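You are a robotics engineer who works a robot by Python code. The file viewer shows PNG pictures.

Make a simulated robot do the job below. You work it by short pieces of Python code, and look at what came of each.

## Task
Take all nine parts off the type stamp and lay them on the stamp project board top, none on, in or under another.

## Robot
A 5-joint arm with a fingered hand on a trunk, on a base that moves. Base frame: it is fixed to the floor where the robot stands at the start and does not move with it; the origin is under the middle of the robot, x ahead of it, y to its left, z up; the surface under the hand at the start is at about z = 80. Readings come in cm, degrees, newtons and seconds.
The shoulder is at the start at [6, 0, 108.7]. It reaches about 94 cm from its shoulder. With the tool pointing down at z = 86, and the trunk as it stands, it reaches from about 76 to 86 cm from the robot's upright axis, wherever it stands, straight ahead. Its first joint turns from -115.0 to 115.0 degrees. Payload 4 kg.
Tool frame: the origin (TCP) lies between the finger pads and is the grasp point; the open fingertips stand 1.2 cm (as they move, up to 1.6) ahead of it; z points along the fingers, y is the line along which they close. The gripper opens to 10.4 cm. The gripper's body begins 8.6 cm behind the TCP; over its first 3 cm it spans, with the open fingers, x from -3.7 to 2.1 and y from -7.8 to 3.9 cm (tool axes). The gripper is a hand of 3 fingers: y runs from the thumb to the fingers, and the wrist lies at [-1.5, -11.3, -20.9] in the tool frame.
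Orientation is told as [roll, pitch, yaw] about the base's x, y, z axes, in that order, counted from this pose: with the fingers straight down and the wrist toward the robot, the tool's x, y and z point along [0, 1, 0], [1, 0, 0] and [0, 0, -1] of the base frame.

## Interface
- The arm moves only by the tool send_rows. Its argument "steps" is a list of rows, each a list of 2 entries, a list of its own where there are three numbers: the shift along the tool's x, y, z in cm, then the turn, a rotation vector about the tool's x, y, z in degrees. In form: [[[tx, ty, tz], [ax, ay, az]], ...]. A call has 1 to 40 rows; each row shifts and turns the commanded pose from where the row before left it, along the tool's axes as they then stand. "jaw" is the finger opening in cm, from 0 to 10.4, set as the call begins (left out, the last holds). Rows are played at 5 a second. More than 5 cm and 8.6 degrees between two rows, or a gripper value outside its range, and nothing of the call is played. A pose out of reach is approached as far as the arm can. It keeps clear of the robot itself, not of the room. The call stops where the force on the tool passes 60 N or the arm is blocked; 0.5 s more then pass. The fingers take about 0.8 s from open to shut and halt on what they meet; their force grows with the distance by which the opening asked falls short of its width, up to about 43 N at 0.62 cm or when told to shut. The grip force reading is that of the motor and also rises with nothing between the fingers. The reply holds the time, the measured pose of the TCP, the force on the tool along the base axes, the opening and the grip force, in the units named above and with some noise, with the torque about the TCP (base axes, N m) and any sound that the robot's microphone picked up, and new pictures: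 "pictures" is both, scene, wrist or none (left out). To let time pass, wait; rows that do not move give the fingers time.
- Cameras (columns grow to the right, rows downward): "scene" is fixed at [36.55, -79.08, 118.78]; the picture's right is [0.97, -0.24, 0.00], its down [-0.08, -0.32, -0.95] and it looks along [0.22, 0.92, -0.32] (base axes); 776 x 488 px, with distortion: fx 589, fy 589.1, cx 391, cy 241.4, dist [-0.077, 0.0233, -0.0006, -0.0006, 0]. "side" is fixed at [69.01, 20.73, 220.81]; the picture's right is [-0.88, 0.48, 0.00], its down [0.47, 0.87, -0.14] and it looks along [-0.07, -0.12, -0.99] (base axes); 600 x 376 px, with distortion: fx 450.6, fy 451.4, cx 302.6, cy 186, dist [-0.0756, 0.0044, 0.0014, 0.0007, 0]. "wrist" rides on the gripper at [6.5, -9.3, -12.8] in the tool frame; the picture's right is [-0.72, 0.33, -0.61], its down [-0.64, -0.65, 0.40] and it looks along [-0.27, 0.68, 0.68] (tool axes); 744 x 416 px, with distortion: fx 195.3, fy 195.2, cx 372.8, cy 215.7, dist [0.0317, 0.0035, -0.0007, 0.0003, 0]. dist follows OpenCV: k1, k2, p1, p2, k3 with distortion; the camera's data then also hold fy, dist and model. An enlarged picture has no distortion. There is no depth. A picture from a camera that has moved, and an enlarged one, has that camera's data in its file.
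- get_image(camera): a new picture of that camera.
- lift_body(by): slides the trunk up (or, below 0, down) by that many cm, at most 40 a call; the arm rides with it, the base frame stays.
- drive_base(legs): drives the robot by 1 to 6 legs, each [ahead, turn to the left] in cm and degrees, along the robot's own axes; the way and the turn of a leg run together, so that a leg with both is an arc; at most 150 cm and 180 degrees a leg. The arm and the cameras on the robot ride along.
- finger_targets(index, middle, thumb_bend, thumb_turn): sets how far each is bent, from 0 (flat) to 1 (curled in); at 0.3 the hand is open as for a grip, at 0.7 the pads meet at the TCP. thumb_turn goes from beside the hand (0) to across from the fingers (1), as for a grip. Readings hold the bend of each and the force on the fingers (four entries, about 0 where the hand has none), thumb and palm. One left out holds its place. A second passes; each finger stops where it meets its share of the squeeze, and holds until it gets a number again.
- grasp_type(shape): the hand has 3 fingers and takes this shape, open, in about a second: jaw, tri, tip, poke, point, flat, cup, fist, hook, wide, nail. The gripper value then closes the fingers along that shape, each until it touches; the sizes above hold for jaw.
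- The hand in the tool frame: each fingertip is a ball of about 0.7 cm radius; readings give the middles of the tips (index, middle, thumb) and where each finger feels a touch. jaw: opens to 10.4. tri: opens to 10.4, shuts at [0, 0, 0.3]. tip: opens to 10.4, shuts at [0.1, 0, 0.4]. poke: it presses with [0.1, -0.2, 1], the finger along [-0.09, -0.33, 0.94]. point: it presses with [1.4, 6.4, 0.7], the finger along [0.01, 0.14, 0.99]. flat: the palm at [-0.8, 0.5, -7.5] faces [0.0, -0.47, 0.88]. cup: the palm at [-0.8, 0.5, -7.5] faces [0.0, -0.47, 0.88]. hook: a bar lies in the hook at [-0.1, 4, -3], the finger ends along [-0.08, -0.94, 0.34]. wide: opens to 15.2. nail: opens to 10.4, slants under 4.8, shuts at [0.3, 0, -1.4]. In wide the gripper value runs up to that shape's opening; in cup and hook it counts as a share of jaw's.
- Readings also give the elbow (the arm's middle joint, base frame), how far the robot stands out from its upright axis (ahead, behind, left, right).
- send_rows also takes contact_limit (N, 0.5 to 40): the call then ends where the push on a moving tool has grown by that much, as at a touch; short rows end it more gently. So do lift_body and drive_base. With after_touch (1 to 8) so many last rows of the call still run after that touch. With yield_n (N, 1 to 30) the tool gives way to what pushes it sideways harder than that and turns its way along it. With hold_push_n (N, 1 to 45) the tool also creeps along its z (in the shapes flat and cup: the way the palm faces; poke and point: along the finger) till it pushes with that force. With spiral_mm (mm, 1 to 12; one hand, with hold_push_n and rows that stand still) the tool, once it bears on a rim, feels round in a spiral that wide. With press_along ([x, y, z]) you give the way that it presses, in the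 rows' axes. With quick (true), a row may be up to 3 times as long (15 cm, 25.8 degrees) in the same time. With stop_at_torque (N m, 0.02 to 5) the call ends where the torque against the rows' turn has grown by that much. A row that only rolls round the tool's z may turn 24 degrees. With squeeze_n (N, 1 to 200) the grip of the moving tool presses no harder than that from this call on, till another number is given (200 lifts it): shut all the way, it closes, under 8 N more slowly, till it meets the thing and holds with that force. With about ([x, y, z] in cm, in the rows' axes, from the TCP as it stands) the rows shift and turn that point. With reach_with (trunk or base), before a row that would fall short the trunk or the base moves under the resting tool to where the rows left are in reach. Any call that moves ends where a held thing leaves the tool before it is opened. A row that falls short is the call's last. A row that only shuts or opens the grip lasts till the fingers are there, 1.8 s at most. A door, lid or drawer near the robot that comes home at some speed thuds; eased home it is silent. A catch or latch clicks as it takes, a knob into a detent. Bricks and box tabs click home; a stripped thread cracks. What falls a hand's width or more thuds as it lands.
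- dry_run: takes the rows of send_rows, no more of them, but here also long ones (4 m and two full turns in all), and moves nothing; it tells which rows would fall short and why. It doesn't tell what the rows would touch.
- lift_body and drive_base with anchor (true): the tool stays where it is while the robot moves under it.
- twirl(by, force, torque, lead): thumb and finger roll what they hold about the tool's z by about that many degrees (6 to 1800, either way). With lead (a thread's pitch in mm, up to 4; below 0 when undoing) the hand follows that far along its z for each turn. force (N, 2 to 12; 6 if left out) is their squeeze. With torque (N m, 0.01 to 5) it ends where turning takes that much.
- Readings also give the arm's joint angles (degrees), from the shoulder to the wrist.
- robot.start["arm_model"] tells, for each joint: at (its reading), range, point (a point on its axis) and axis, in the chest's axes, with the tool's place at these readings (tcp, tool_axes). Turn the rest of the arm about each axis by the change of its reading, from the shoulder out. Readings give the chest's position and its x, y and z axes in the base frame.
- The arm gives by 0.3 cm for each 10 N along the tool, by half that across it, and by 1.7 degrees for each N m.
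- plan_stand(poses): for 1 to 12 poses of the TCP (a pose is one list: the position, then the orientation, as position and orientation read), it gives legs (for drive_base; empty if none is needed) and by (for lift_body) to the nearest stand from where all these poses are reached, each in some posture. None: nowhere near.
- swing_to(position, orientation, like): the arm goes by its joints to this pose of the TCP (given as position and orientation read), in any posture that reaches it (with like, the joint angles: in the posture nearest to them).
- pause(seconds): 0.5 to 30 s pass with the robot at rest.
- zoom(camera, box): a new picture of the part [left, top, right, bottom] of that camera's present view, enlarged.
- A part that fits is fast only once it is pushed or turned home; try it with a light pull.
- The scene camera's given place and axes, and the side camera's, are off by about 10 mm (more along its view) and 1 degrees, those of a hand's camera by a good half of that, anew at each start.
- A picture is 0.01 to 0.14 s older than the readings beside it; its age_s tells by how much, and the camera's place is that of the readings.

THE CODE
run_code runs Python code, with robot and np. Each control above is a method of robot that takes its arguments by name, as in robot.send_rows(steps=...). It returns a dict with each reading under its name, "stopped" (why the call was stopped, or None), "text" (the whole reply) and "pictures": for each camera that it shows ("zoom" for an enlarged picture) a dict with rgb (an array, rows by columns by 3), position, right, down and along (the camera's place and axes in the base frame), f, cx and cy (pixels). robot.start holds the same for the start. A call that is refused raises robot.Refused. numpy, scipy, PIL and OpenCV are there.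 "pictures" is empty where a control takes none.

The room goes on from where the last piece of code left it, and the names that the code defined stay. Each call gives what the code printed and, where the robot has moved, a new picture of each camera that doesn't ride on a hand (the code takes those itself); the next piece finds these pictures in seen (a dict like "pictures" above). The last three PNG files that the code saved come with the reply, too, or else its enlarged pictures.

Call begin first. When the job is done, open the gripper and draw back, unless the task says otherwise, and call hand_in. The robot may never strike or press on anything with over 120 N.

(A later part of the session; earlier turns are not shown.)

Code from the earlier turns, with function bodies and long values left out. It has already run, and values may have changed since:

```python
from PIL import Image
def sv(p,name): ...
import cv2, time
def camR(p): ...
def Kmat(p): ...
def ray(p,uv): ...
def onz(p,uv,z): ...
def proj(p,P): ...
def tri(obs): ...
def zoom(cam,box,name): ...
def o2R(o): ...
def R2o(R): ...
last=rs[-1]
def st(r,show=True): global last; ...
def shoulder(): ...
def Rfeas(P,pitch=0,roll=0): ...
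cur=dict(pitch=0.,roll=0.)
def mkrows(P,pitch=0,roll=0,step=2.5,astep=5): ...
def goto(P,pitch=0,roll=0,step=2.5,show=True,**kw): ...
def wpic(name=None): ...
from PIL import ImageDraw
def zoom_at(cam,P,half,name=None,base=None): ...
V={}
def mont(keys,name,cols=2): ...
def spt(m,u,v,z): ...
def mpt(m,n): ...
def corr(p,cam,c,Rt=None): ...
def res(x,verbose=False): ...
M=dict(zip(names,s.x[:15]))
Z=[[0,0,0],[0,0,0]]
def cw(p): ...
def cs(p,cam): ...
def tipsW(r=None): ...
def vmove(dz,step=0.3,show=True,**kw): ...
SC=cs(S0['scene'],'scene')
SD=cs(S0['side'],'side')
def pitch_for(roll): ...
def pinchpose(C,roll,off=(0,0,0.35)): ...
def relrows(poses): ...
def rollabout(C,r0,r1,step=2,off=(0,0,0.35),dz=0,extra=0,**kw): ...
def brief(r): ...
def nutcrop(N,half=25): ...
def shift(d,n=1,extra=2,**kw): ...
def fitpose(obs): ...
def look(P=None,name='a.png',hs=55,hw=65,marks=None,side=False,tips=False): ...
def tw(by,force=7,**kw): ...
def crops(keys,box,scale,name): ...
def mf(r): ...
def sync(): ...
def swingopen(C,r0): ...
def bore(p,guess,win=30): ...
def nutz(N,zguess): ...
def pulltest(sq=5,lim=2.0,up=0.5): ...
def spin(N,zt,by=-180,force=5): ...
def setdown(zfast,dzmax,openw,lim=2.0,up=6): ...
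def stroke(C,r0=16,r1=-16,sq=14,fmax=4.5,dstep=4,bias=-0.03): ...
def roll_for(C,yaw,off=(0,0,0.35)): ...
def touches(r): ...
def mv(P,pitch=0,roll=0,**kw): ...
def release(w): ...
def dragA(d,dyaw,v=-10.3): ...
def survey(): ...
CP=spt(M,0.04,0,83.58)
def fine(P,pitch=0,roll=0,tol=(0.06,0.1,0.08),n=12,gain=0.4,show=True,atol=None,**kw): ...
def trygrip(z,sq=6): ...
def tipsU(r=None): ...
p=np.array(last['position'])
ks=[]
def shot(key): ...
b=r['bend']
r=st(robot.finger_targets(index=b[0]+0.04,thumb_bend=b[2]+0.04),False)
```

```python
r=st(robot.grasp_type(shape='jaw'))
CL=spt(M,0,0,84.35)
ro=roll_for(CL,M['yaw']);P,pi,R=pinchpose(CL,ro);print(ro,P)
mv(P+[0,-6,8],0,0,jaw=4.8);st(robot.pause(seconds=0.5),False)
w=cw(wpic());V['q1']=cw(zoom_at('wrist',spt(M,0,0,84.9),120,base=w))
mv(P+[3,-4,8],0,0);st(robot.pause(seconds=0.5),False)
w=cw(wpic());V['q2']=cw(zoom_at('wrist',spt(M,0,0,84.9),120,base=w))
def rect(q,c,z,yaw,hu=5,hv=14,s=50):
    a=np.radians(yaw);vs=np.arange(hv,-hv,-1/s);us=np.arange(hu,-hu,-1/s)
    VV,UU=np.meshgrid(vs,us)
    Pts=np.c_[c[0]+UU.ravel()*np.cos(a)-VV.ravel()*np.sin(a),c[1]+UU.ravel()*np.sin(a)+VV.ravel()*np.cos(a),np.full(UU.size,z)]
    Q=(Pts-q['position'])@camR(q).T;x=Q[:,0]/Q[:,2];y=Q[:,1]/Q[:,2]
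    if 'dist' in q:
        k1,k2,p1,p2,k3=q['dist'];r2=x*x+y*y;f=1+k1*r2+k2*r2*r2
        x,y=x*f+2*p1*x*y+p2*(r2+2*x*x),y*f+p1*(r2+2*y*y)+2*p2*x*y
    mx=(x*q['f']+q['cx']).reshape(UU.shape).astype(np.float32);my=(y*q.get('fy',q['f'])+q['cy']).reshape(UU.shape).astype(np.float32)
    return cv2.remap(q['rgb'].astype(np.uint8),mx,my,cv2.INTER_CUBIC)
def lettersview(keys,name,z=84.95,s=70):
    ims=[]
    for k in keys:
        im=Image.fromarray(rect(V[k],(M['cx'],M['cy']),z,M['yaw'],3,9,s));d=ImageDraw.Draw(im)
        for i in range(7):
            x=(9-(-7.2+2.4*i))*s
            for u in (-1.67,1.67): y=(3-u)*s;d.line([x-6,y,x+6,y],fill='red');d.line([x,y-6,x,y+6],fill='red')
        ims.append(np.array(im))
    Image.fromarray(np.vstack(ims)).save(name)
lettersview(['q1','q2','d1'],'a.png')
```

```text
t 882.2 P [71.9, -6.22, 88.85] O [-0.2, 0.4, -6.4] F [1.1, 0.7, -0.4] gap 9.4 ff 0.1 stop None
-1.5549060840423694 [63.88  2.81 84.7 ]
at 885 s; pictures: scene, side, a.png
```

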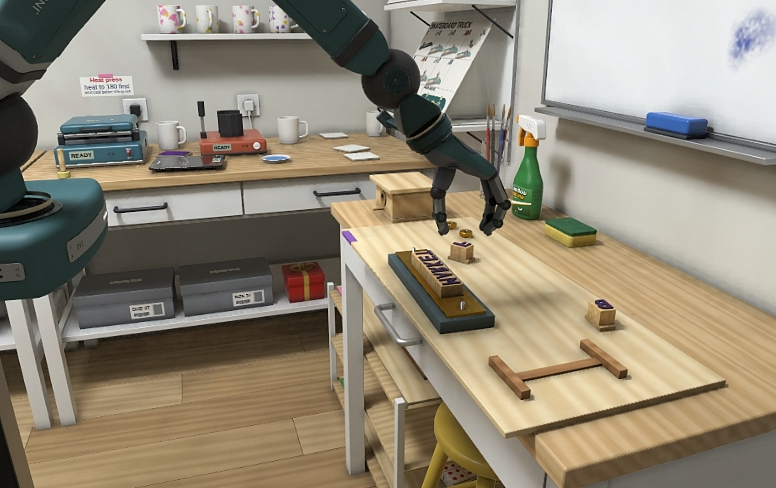

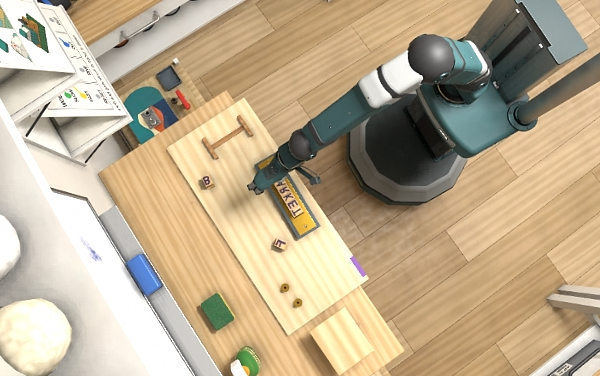

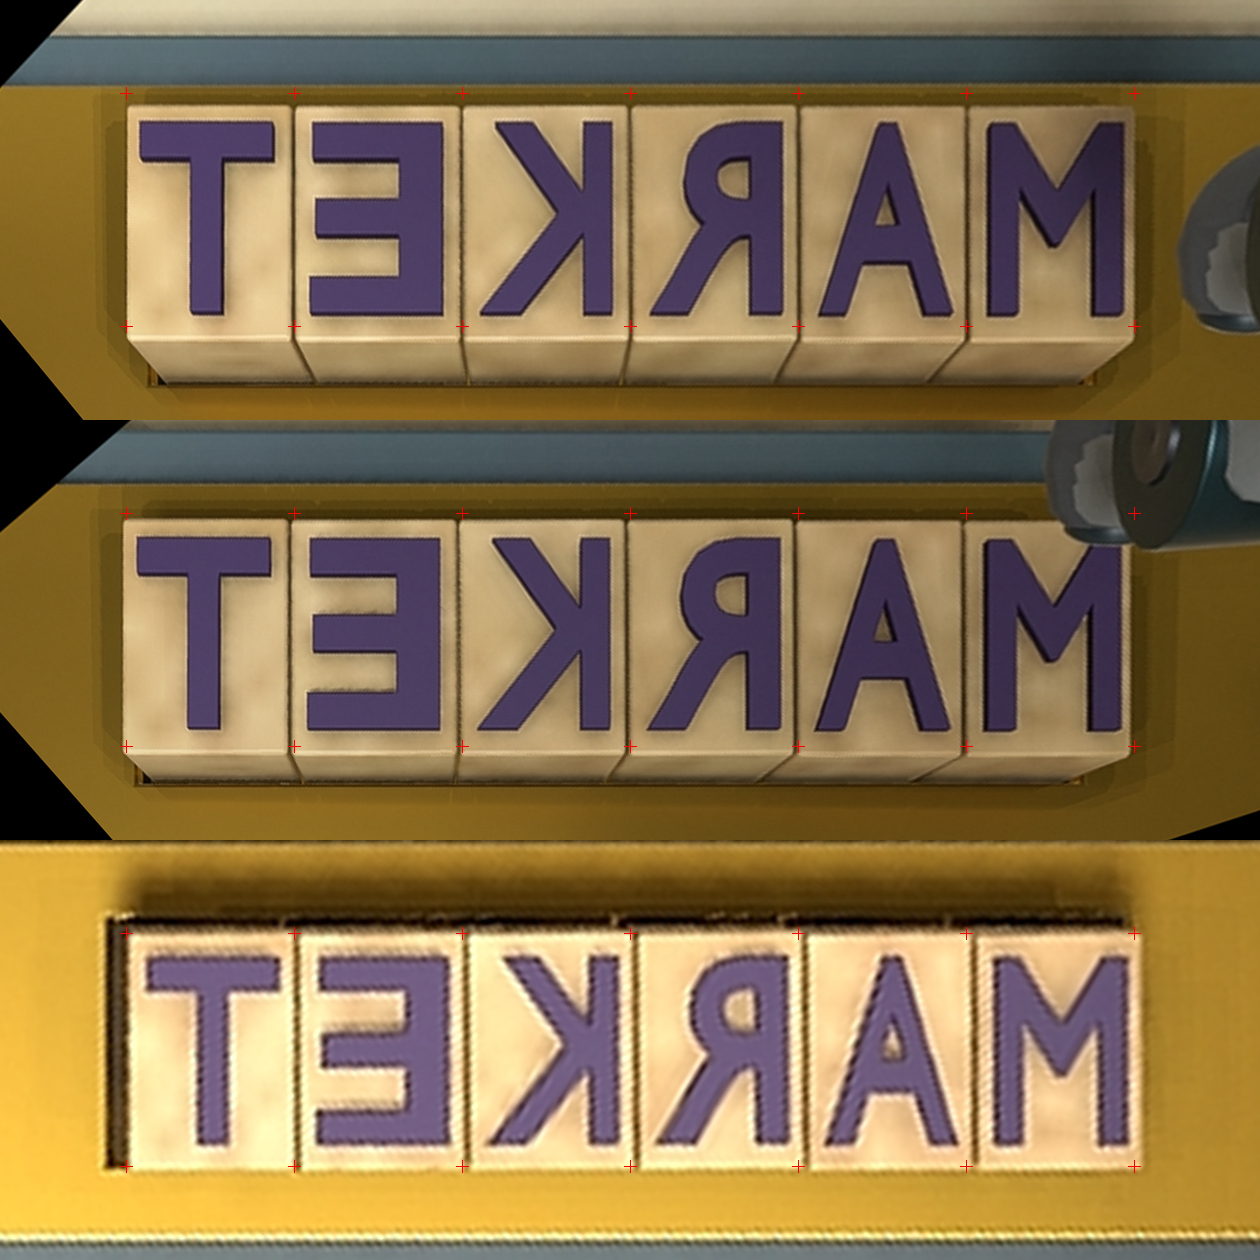

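```python
CL=spt(M,-0.08,0.0,84.33)
ro=roll_for(CL,M['yaw']);P,pi,R=pinchpose(CL,ro)
mv(P+[0,0,5],pi,ro);mv(P+[0,0,2.2],pi,ro,step=0.8,contact_limit=3);fine(P+[0,0,2.2],pi,ro,tol=0.15,show=False)
mv(P+[0,0,0.1],pi,ro,step=0.3,contact_limit=3)
fine(P,pi,ro,contact_limit=3,tol=(0.05,0.1,0.1),atol=0.4,n=30)
r=st(robot.send_rows(steps=[Z]*7,jaw=0,squeeze_n=6),False);brief(r);print(r['finger_gap'],r['finger_force'],tipsU(),touches(r))
look(CL,hs=60,hw=90,name='b.png')
```

```text
fine 1 True [63.8, 2.78, 84.63] [-0.8, 0.1, 2.5]
P [63.86, 2.78, 84.59] O [-0.9, 0.0, 2.5] F [1.63, -0.16, 0.11] T [-0.03, 0.01, -0.02] ff [4.6, 2.3, 0.1, 0.0, 4.7, 0.0] tips [0.54, 2.28, 0.4] [0.01, -2.19, 0.28] touch [[0.6, 1.79, 0.44], [-1.13, 1.74, 0.38], [-0.08, -1.66, 0.27]] None
3.15 5.9 [[ 2.26  0.51 84.18]
 [ 2.33 -1.18 84.19]
 [-2.21 -0.01 84.31]] [[0.06, -0.49, 0.04], [0.02, -0.61, -0.04], [-0.09, 0.53, -0.01]]
at 898 s; pictures: scene, side, b.png
```

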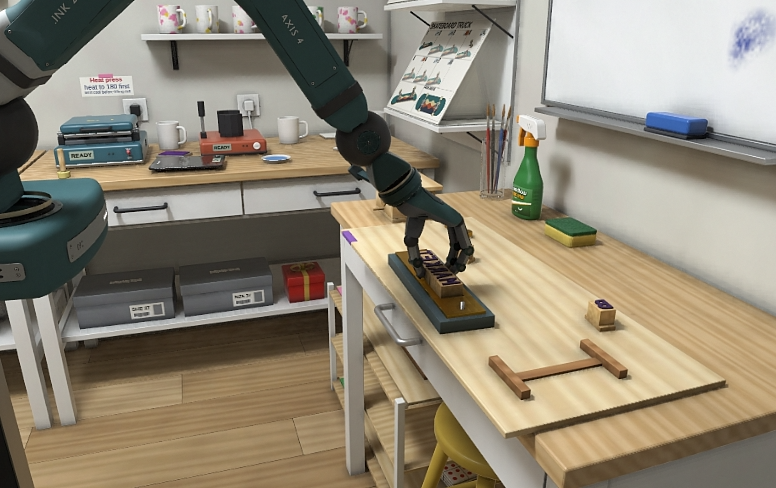

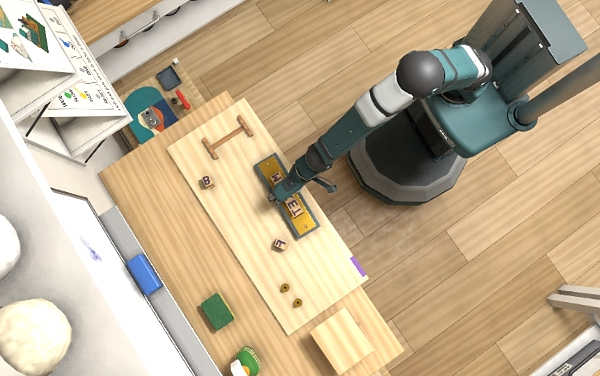

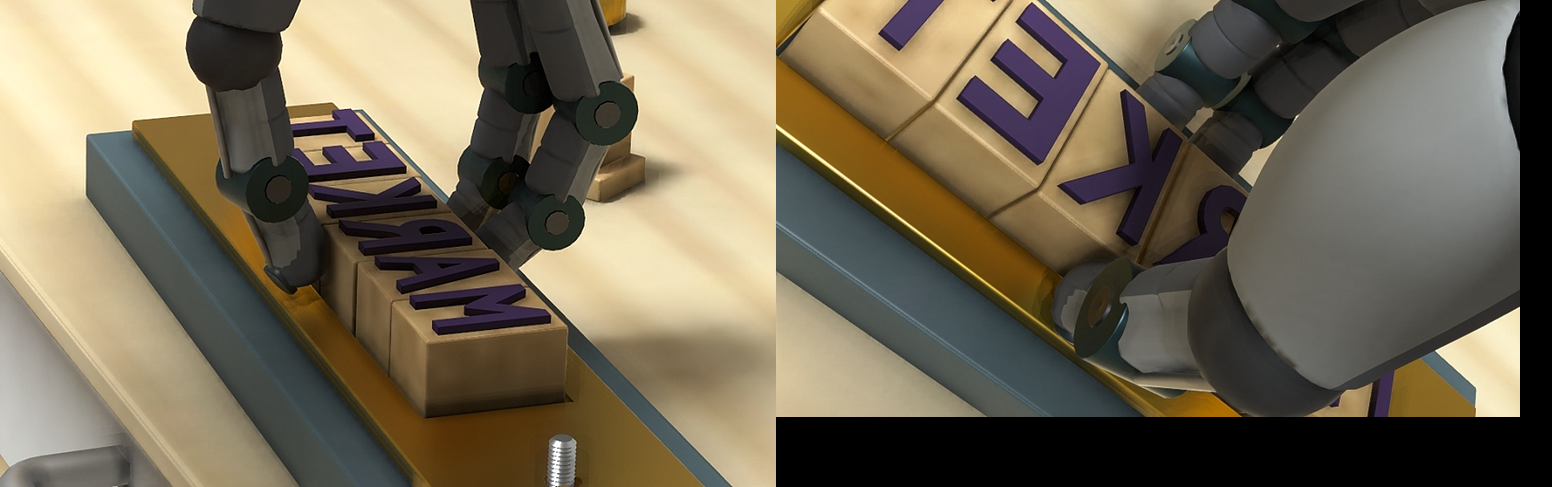

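```python
r=st(robot.send_rows(steps=[Z]*5,jaw=0,squeeze_n=14),False);brief(r)
for k in range(6):
    r=shift([0,0,0.15],extra=3)
    print(r['position'],mf(r),r['ft_torque'],r['finger_gap'],r['finger_force'],r['finger forces'],r['stopped'],r.get('sound'))
    if r['stopped'] or mf(r)[2]<-8: break
look(CL,hs=80,hw=130,name='b.png')
```

```text
P [63.56, 2.89, 84.62] O [-0.8, 0.0, 2.5] F [2.49, 0.13, 0.14] T [0.02, -0.01, 0.06] ff [9.3, 4.3, 0.1, 0.0, 11.0, 0.0] tips [0.54, 2.28, 0.4] [0.07, -1.97, 0.25] touch [[0.57, 1.89, 0.41], [-1.09, 1.81, 0.47], [0.13, -1.56, 0.23]] None
[63.6, 2.91, 84.67] [ 2.14 -0.89 -1.93] [0.04, -0.03, 0.03] 2.95 13.9 [8.7, 4.0, 0.0, 0.0, 11.2, 0.0] None None
[63.81, 2.95, 84.8] [ 2.3   0.14 -2.49] [0.02, -0.05, 0.02] 2.94 14.4 [9.4, 3.5, 0.0, 0.0, 10.9, 0.0] None None
[63.77, 2.83, 84.98] [ 0.76  0.22 -4.44] [0.0, -0.07, 0.03] 2.92 13.6 [9.2, 3.3, 0.0, 0.0, 10.8, 0.1] None None
[63.75, 2.84, 85.14] [ 0.44 -0.26 -4.59] [0.01, -0.03, 0.01] 2.9 13.8 [8.6, 2.9, 0.0, 0.0, 11.4, 0.0] None None
[63.72, 2.83, 85.3] [ 2.04  1.07 -3.4 ] [-0.01, -0.03, 0.02] 2.58 14.0 [9.8, 2.8, 0.1, 0.1, 11.6, 0.0] None None
[63.75, 2.86, 85.49] [ 1.71  1.42 -4.31] [0.04, -0.02, -0.01] 2.55 13.9 [9.6, 2.4, 0.0, 0.0, 12.6, 0.0] None None
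at 905 s; pictures: scene, side, b.png
```

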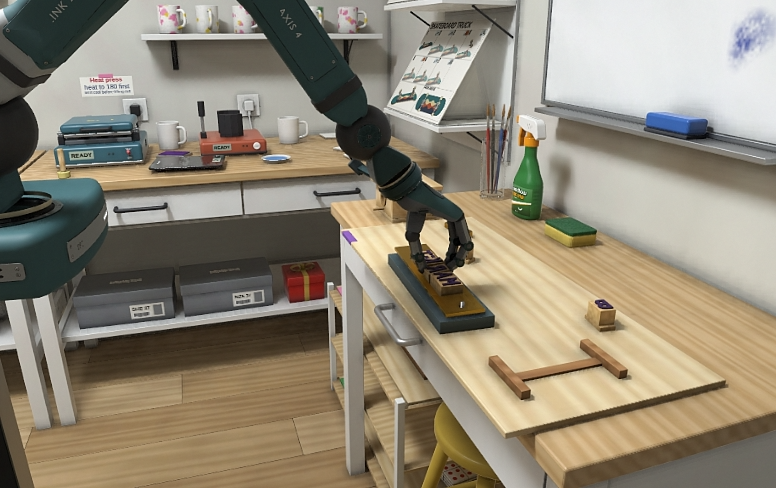

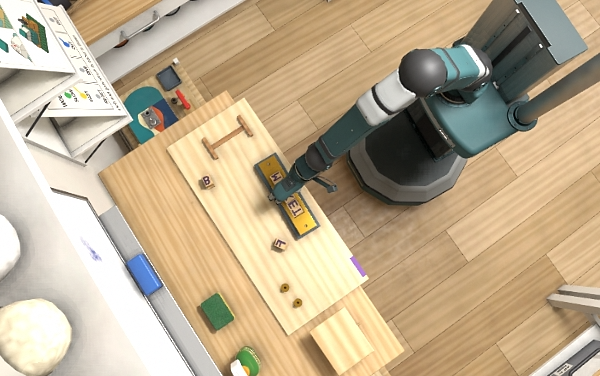

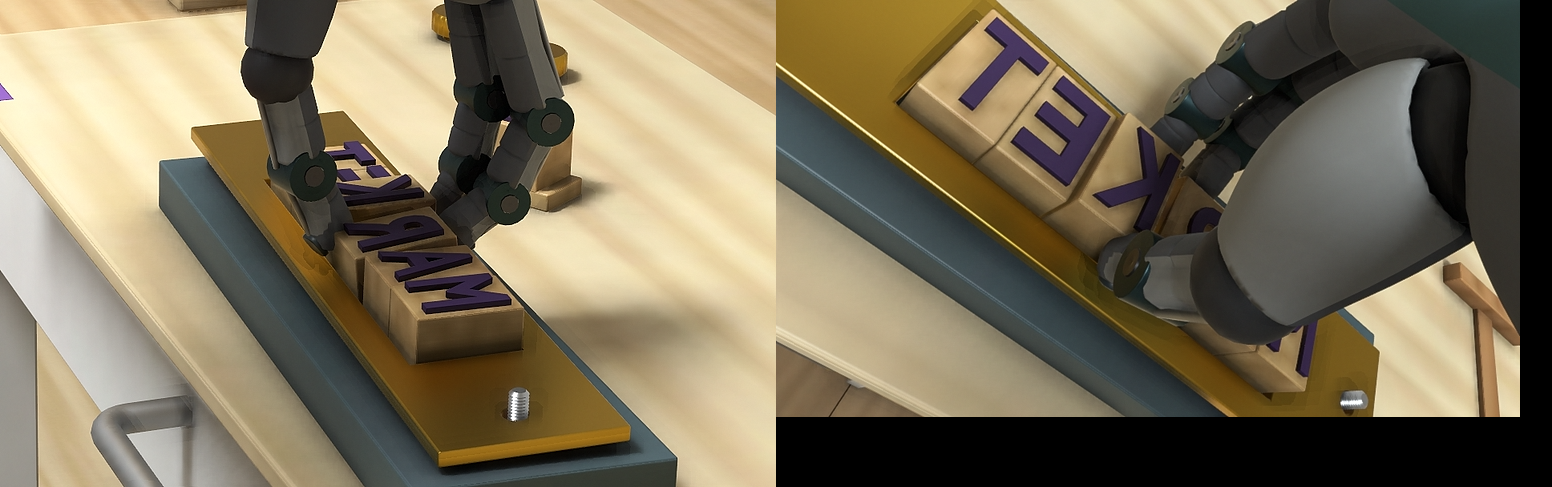

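```python
r=st(robot.pause(seconds=1),False);brief(r);print(r['finger_gap'],tipsU(),touches(r))
V['a']=cs(zoom_at('scene',CL,42,base=SC),'scene');sv(V['a'],'a.png')
w=cw(wpic());V['b']=cw(zoom_at('wrist',CL+[0,1,0],62,base=w));sv(V['b'],'b.png')
V['c']=cs(zoom_at('side',CL,60,base=SD),'side');sv(V['c'],'c.png')
```

```text
P [63.75, 2.86, 85.5] O [-0.8, 0.0, 2.4] F [1.05, 2.31, -3.88] T [-0.01, -0.06, -0.05] ff [9.6, 2.4, 0.0, 0.0, 12.7, 0.0] tips [0.59, 2.13, 0.34] [0.08, -1.91, 0.28] touch [[0.58, 1.8, 0.49], [-1.12, 1.46, 0.48], [0.04, -1.71, 0.31]] None
2.54 [[ 2.01  0.64 85.15]
 [ 1.88 -1.06 85.18]
 [-2.03  0.14 85.22]] [[-0.01, -0.33, 0.15], [-0.01, -0.55, 0.14], [-0.04, 0.2, 0.03]]
at 906 s; pictures: scene, side, a.png, b.png, c.png
```

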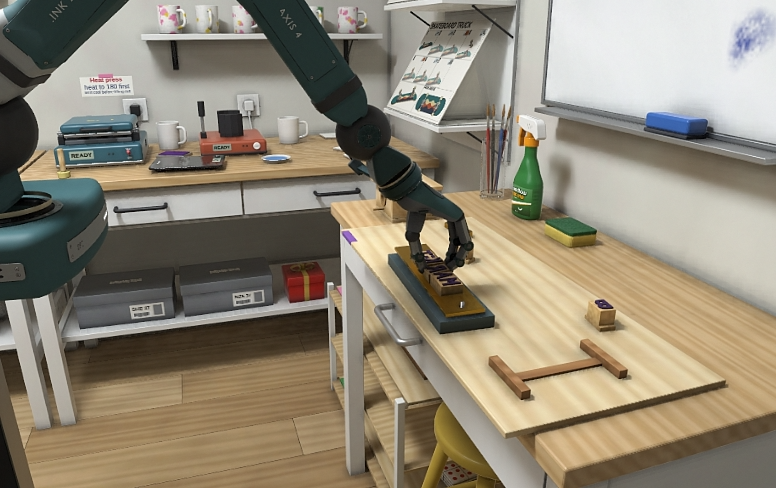

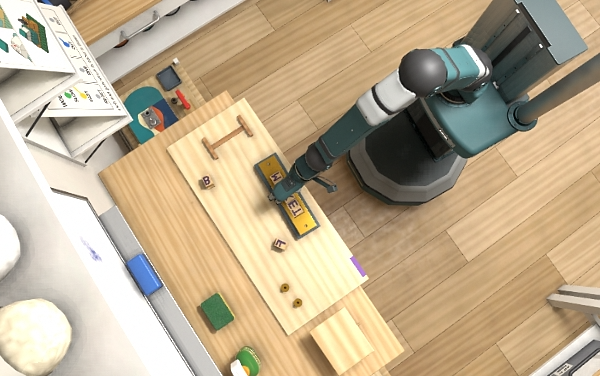

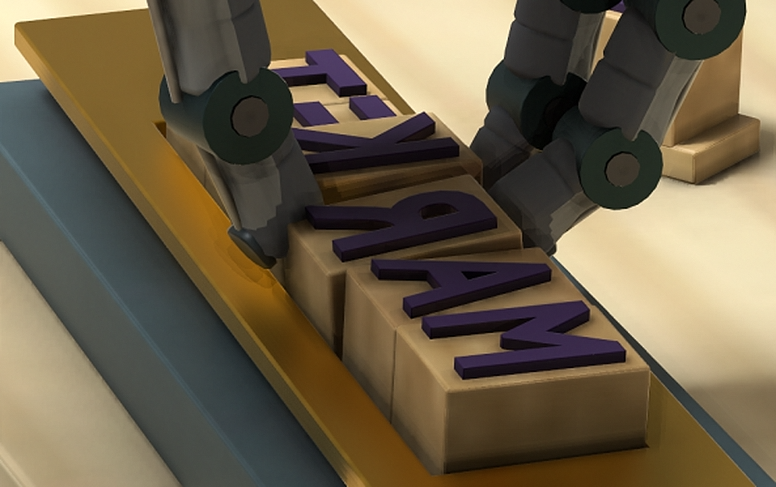

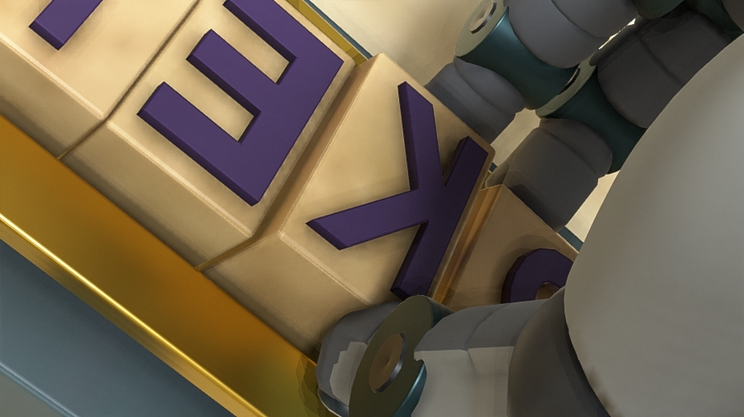

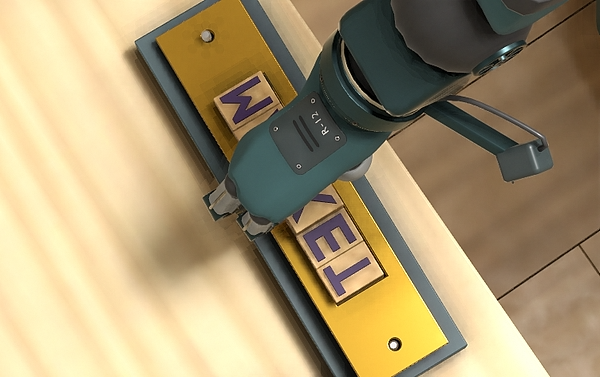

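```python
for k in range(9):
    r=shift([0,0,-0.12],extra=3)
    print(r['position'],mf(r),r['finger_gap'],r['finger_force'],r['stopped'],r.get('sound'))
    if r['stopped'] or mf(r)[2]>0.3: break
look(CL,hs=80,hw=130,name='a.png')
release(4.8)
look(CL,hs=80,hw=130,name='b.png')
```

```text
[63.71, 2.85, 85.35] [ 2.37  1.59 -2.47] 2.6 14.2 None None
[63.76, 2.84, 85.31] [ 0.75  2.89 -1.63] 2.6 13.9 None None
[63.86, 2.81, 85.22] [ 2.    2.59 -0.77] 2.59 14.1 None None
[63.84, 2.76, 85.1] [2.33 3.73 0.71] 2.6 14.1 None None
at 912 s; pictures: scene, side, a.png, b.png
```

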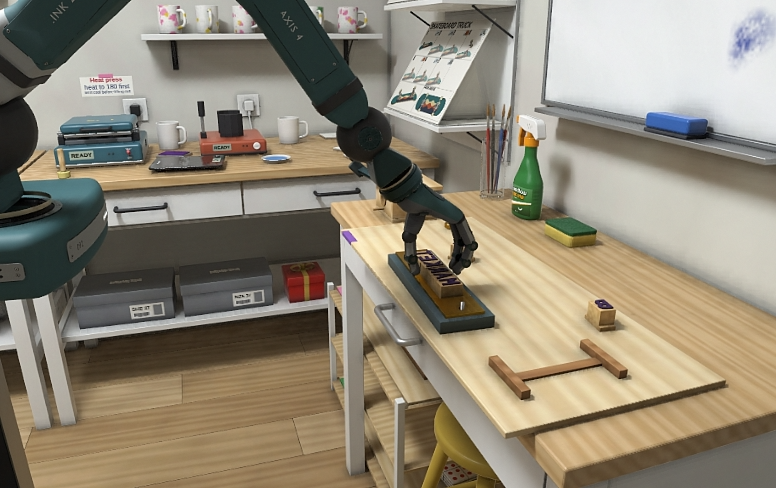

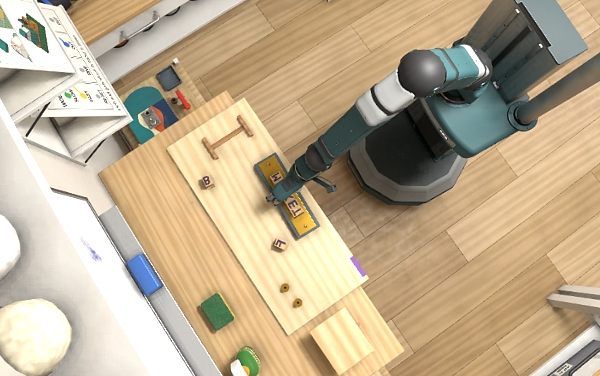

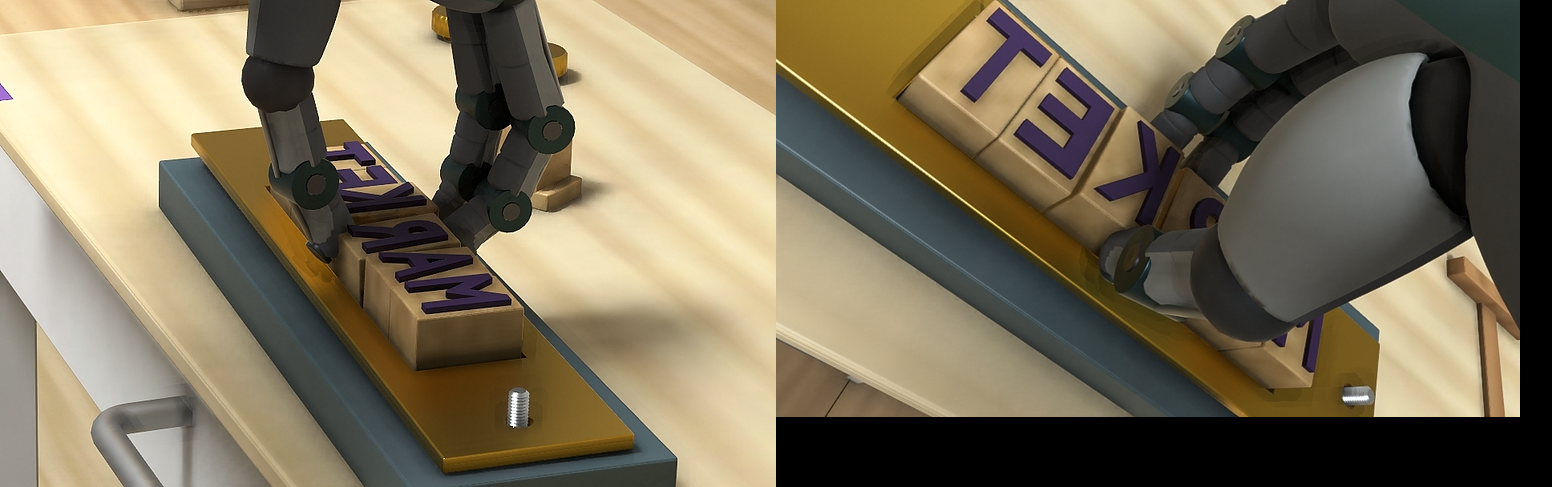

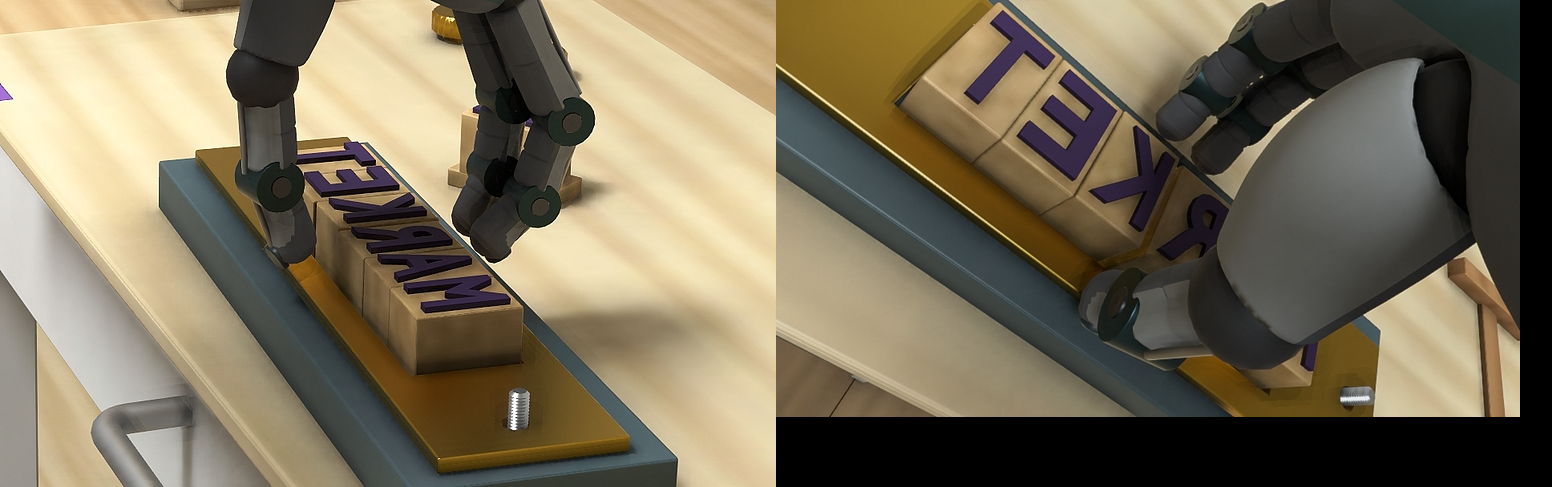

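```python
sync();p=np.array(last['position']);mv(p+[0,0,5],cur['pitch'],cur['roll'],step=0.6,contact_limit=4)
st(robot.grasp_type(shape='tip'),False)
mv([65,-4,92.5],0,0,jaw=4.8);st(robot.pause(seconds=0.5),False)
w=cw(wpic());V['q1']=cw(zoom_at('wrist',spt(M,0,0,84.9),130,base=w))
lettersview(['q1'],'a.png')
CM=spt(M,-0.08,-6.1,84.3)
ro=roll_for(CM,M['yaw']);P,pi,R=pinchpose(CM,ro);print(ro,P)
mv(P+[0,0,5],pi,ro);mv(P+[0,0,2.2],pi,ro,step=0.8,contact_limit=3);fine(P+[0,0,2.2],pi,ro,tol=0.15,show=False)
mv(P+[0,0,0.1],pi,ro,step=0.3,contact_limit=3)
fine(P,pi,ro,contact_limit=3,tol=(0.08,0.1,0.1),n=30)
r=st(robot.send_rows(steps=[Z]*7,jaw=0,squeeze_n=6),False);brief(r);print(r['finger_gap'],r['finger_force'],tipsU(),touches(r))
EA=spt(M,0,-9.5,84)
look(EA,hs=48,hw=100,name='b.png')
```

```text
-8.511240471884488 [64.07 -3.26 84.65]
fine 1 True [64.08, -3.25, 84.73] [-5.0, 0.1, 2.5]
P [64.1, -3.23, 84.7] O [-5.0, 0.1, 2.5] F [0.3, 0.21, 0.22] T [-0.01, -0.01, 0.02] ff [5.5, 0.0, 0.0, 0.1, 5.0, 0.1] tips [0.04, 2.12, 0.43] [0.0, -2.25, 0.3] touch [[0.02, 1.71, 0.36], None, [0.0, -1.7, 0.34]] None
2.99 5.5 [[ 2.07 -6.04 84.26]
 [-0.37 -6.5  90.29]
 [-2.3  -6.06 84.41]] [[-0.02, -0.41, -0.07], None, [0.0, 0.55, 0.04]]
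at 927 s; pictures: scene, side, a.png, b.png
```

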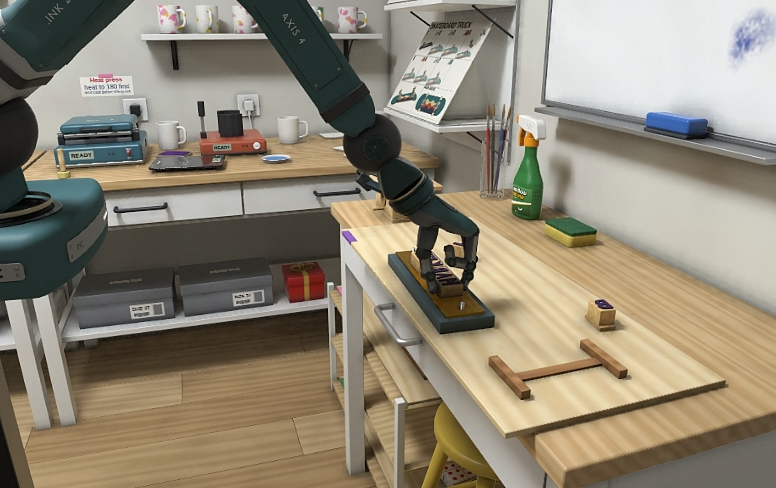

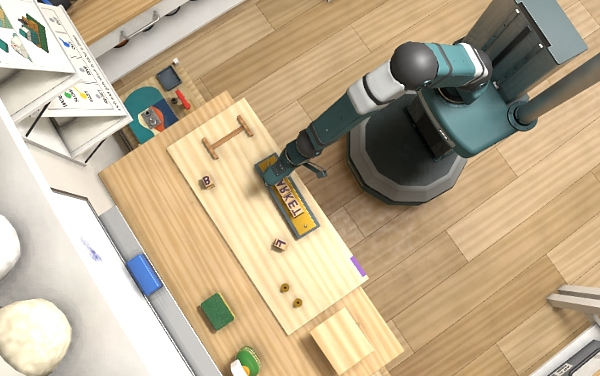

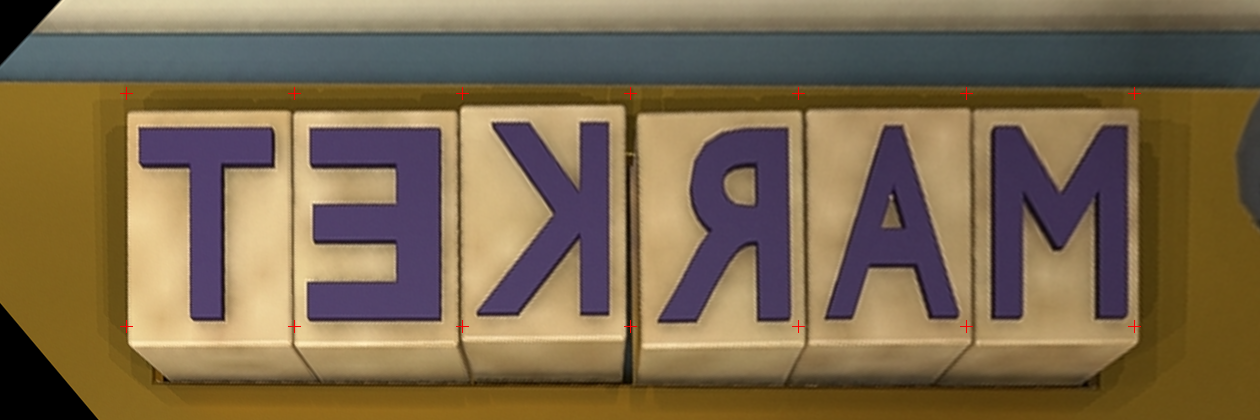

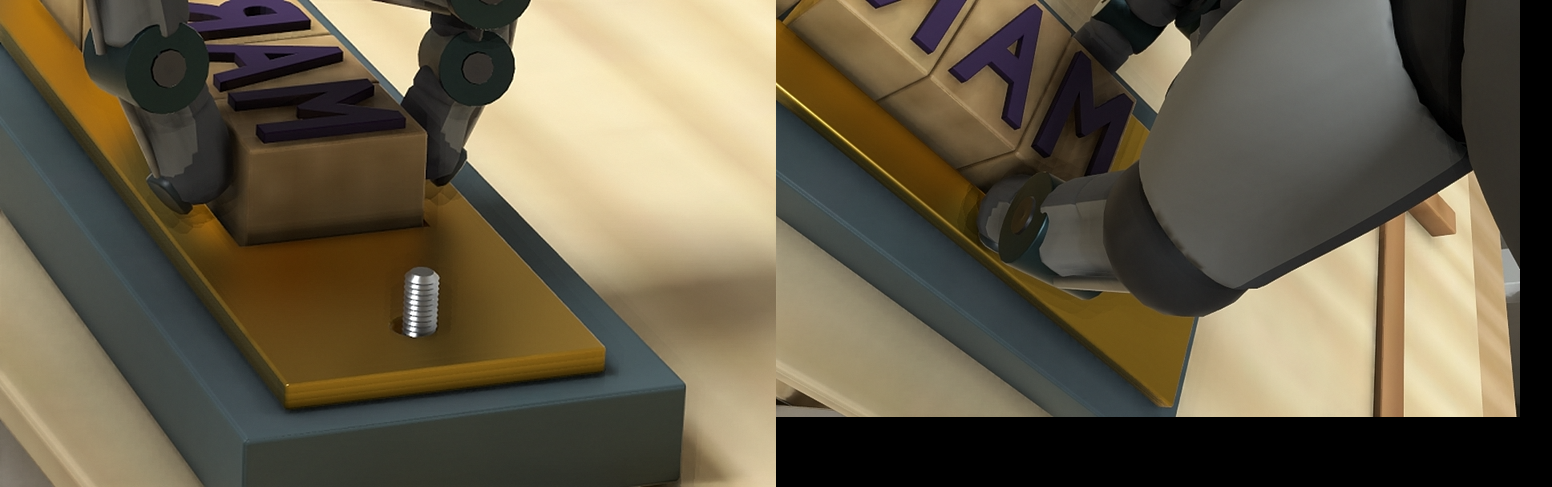

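```python
r=st(robot.send_rows(steps=[Z]*5,jaw=0,squeeze_n=12),False);brief(r)
V['e0']=zoom_at('scene',EA,48,base=SC)
for k in range(8):
    r=shift([0,0,0.2],n=2,extra=2)
    print(r['position'],mf(r),r['ft_torque'],r['finger_gap'],r['finger_force'],r['stopped'],r.get('sound'))
    if r['stopped'] or mf(r)[2]<-7: break
V['e1']=zoom_at('scene',EA,48,base=SC)
mont(['e0','e1'],'a.png')
look(spt(M,0,-2,84),hs=80,hw=150,name='b.png')
```

```text
P [64.08, -3.23, 84.73] O [-5.0, 0.2, 2.5] F [0.26, 0.11, -0.04] T [-0.01, -0.03, 0.03] ff [11.2, 0.0, 0.0, 0.0, 11.1, 0.0] tips [0.04, 2.12, 0.43] [-0.01, -2.16, 0.29] touch [[0.04, 1.72, 0.43], None, [0.0, -1.67, 0.25]] None
[63.96, -3.19, 84.74] [-0.26  0.49 -2.39] [0.0, 0.01, -0.01] 2.67 12.3 None None
[64.17, -3.25, 85.01] [ 0.94  1.34 -3.64] [0.02, 0.0, 0.04] 2.61 11.9 None None
[63.99, -3.22, 85.25] [ 0.57  2.   -3.26] [0.04, 0.01, 0.04] 2.61 11.3 None None
[63.97, -3.29, 85.38] [ 0.31  0.25 -2.76] [0.03, 0.03, -0.03] 2.62 12.1 None None
[64.13, -3.24, 85.59] [-0.21  0.22 -2.79] [0.0, 0.0, -0.02] 2.62 12.0 None None
[64.14, -3.3, 85.79] [ 0.04  0.75 -3.21] [-0.01, 0.01, -0.02] 2.62 12.3 None None
[63.92, -3.28, 85.97] [-0.3   2.04 -2.98] [0.0, -0.01, 0.0] 2.62 12.2 None None
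[64.08, -3.29, 86.26] [-0.21  2.47 -3.13] [-0.04, 0.01, 0.01] 2.62 11.9 None None
at 936 s; pictures: scene, side, a.png, b.png
```

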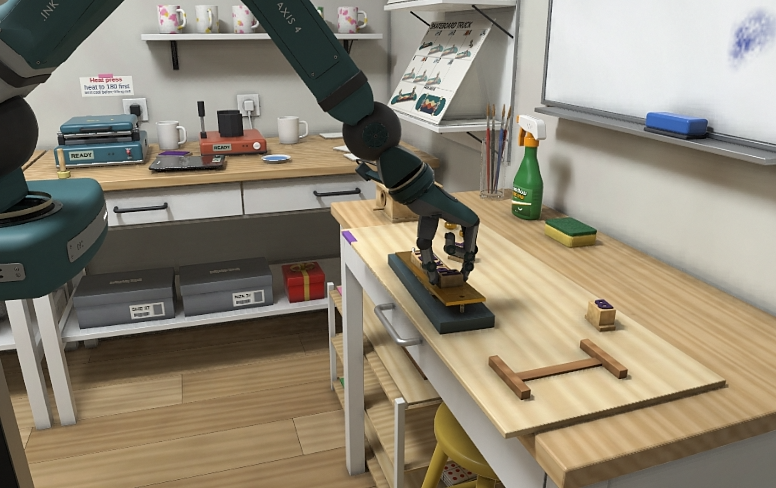

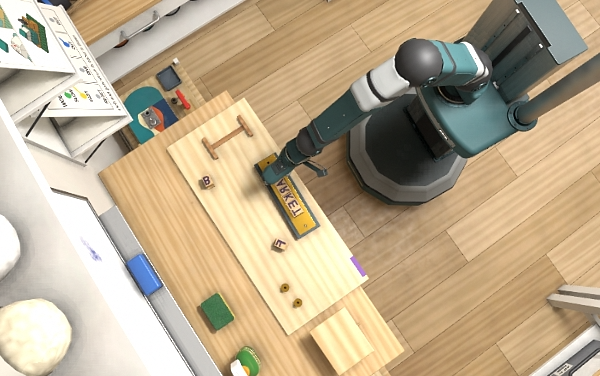

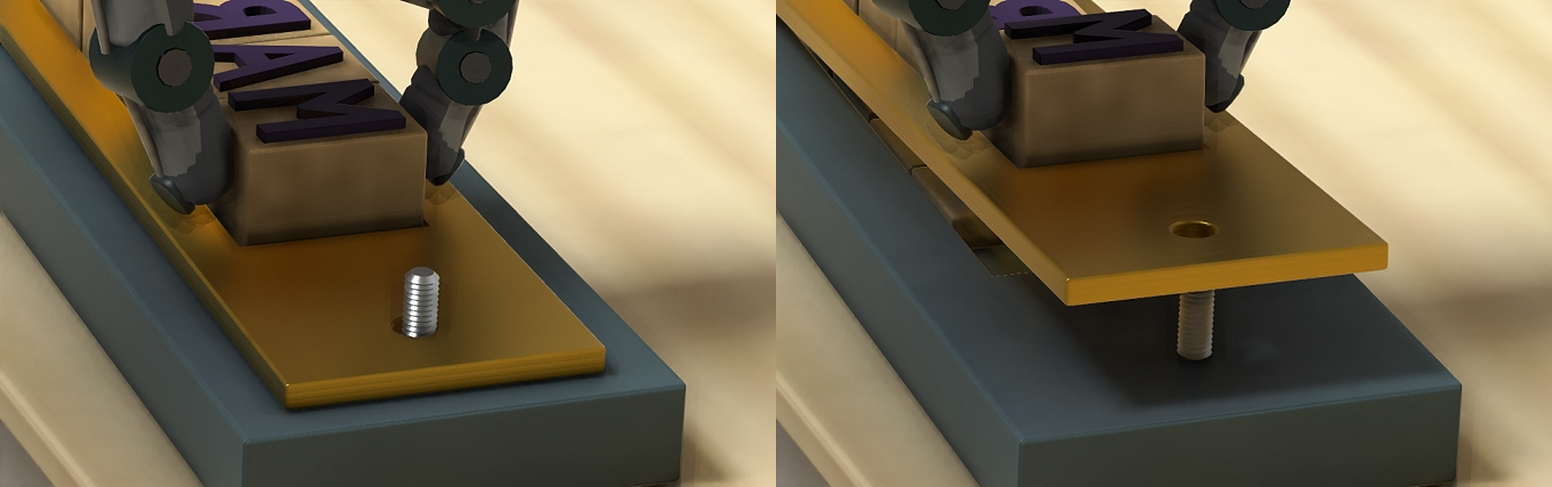

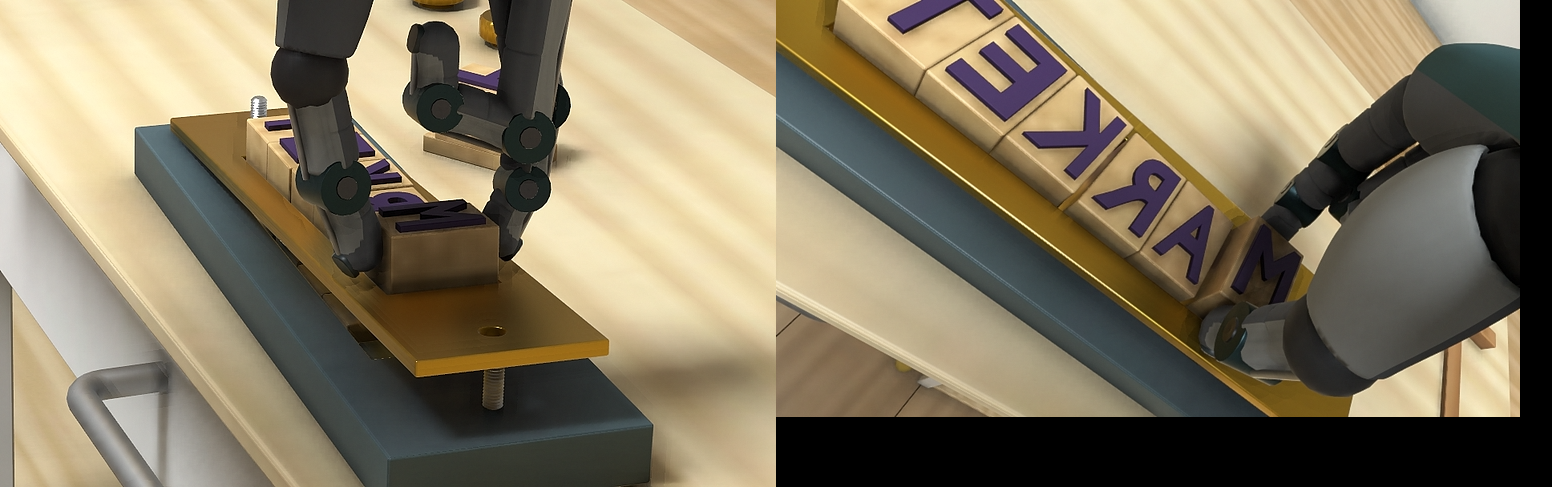

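```python
a=np.radians(M['yaw']);uh=np.array([np.cos(a),np.sin(a),0]);vh=np.array([-np.sin(a),np.cos(a),0])
for k in range(3):
    r=shift(-0.15*uh+0.03*vh,n=2,extra=2)
    print(r['position'],mf(r),r['ft_torque'],r['finger_gap'],r['stopped'],r.get('sound'))
    if r['stopped'] or abs(mf(r)[0])>4: break
V['e2']=zoom_at('scene',EA,48,base=SC)
mont(['e1','e2'],'a.png')
look(spt(M,0,-2,84),hs=80,hw=150,name='b.png')
```

```text
[63.92, -3.2, 86.17] [ 0.86  1.77 -2.86] [-0.04, 0.0, -0.01] 2.62 None None
[63.66, -3.29, 86.13] [ 1.81  1.12 -2.56] [-0.03, 0.01, -0.02] 2.61 None None
[63.69, -3.37, 86.15] [ 4.11  1.92 -2.18] [-0.01, -0.05, -0.02] 2.62 None None
at 938 s; pictures: scene, side, a.png, b.png
```

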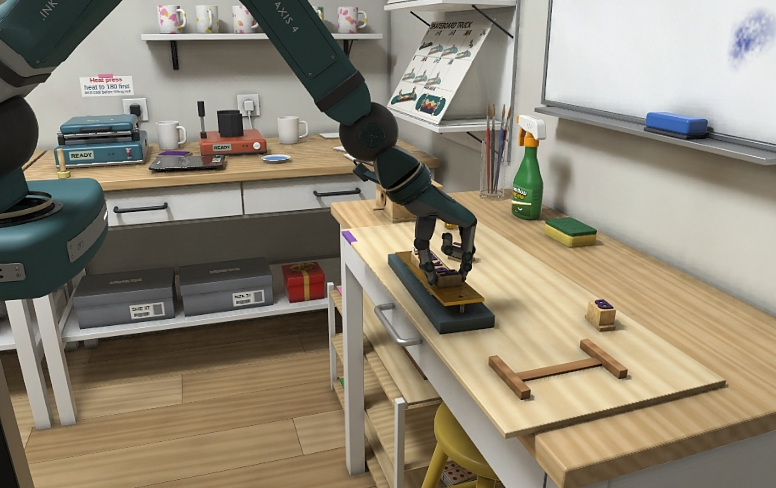

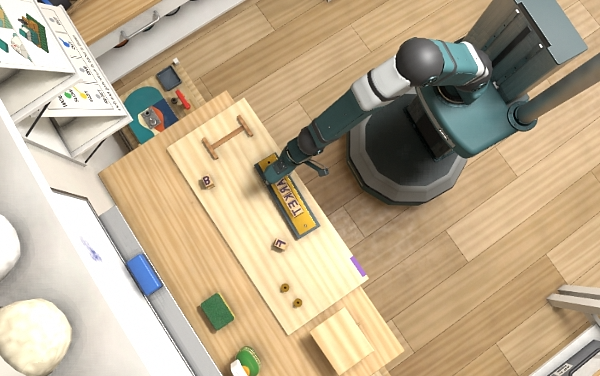

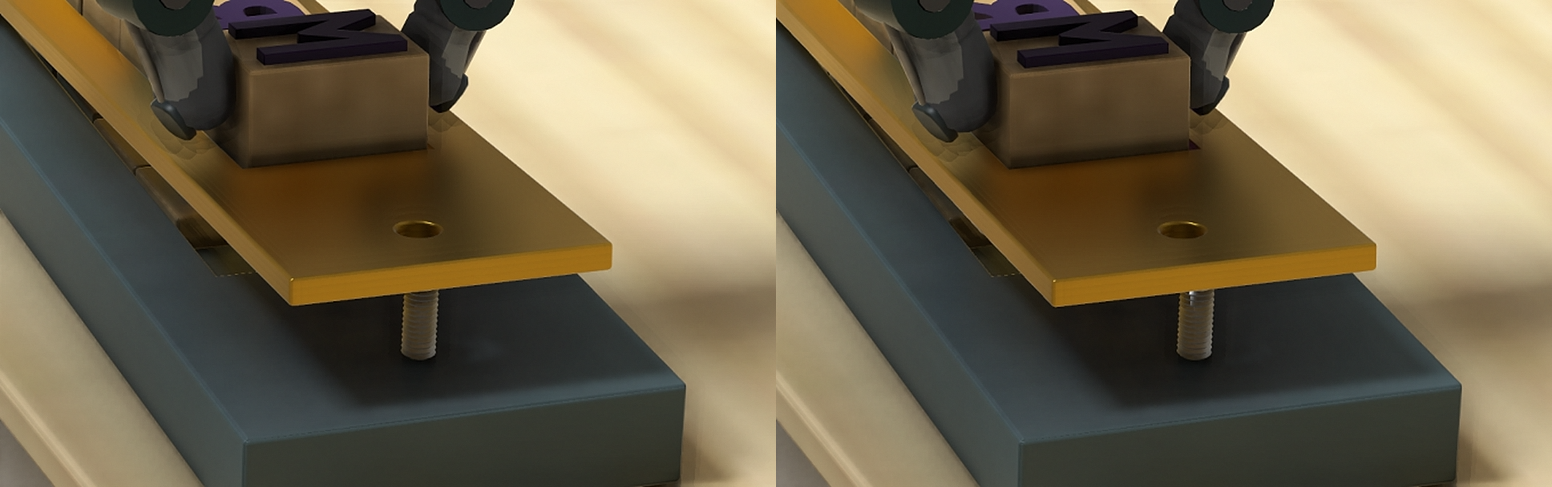

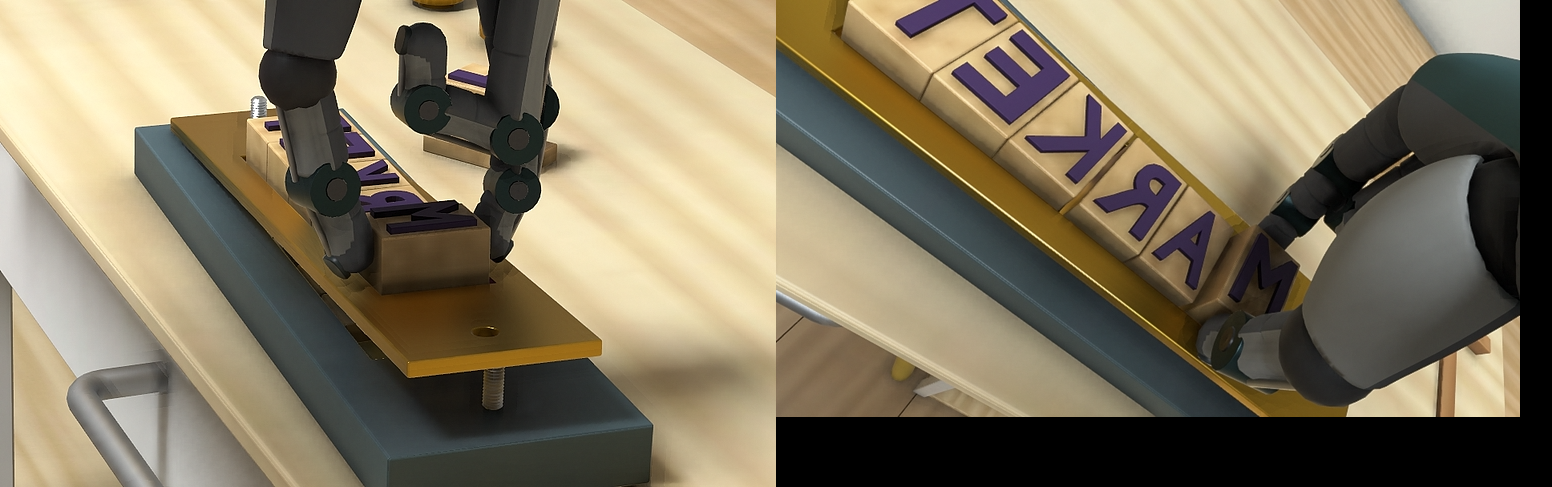

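```python
for k in range(6):
    r=shift([0,0,-0.1],n=1,extra=3)
    print(r['position'],mf(r),r['ft_torque'],r['finger_gap'],r['stopped'],r.get('sound'))
    if r['stopped'] or mf(r)[2]>1.5: break
V['e3']=zoom_at('scene',EA,48,base=SC)
mont(['e2','e3'],'a.png')
```

```text
[63.66, -3.22, 86.04] [ 3.33  0.79 -1.83] [-0.01, -0.07, -0.02] 2.62 None None
[63.61, -3.26, 86.02] [ 3.95  0.16 -1.99] [0.0, -0.04, -0.04] 2.62 None None
[63.6, -3.21, 85.96] [ 4.06  0.32 -1.36] [-0.01, -0.02, -0.05] 2.62 None None
[63.61, -3.22, 85.94] [ 2.74  0.87 -1.  ] [0.0, -0.03, -0.09] 2.62 None None
[63.62, -3.29, 85.8] [ 2.4  -0.02  0.6 ] [0.01, -0.03, -0.06] 2.62 None None
[63.57, -3.35, 85.77] [3.23 0.41 1.29] [0.01, 0.01, -0.04] 2.65 None None
at 944 s; pictures: scene, side, a.png
```

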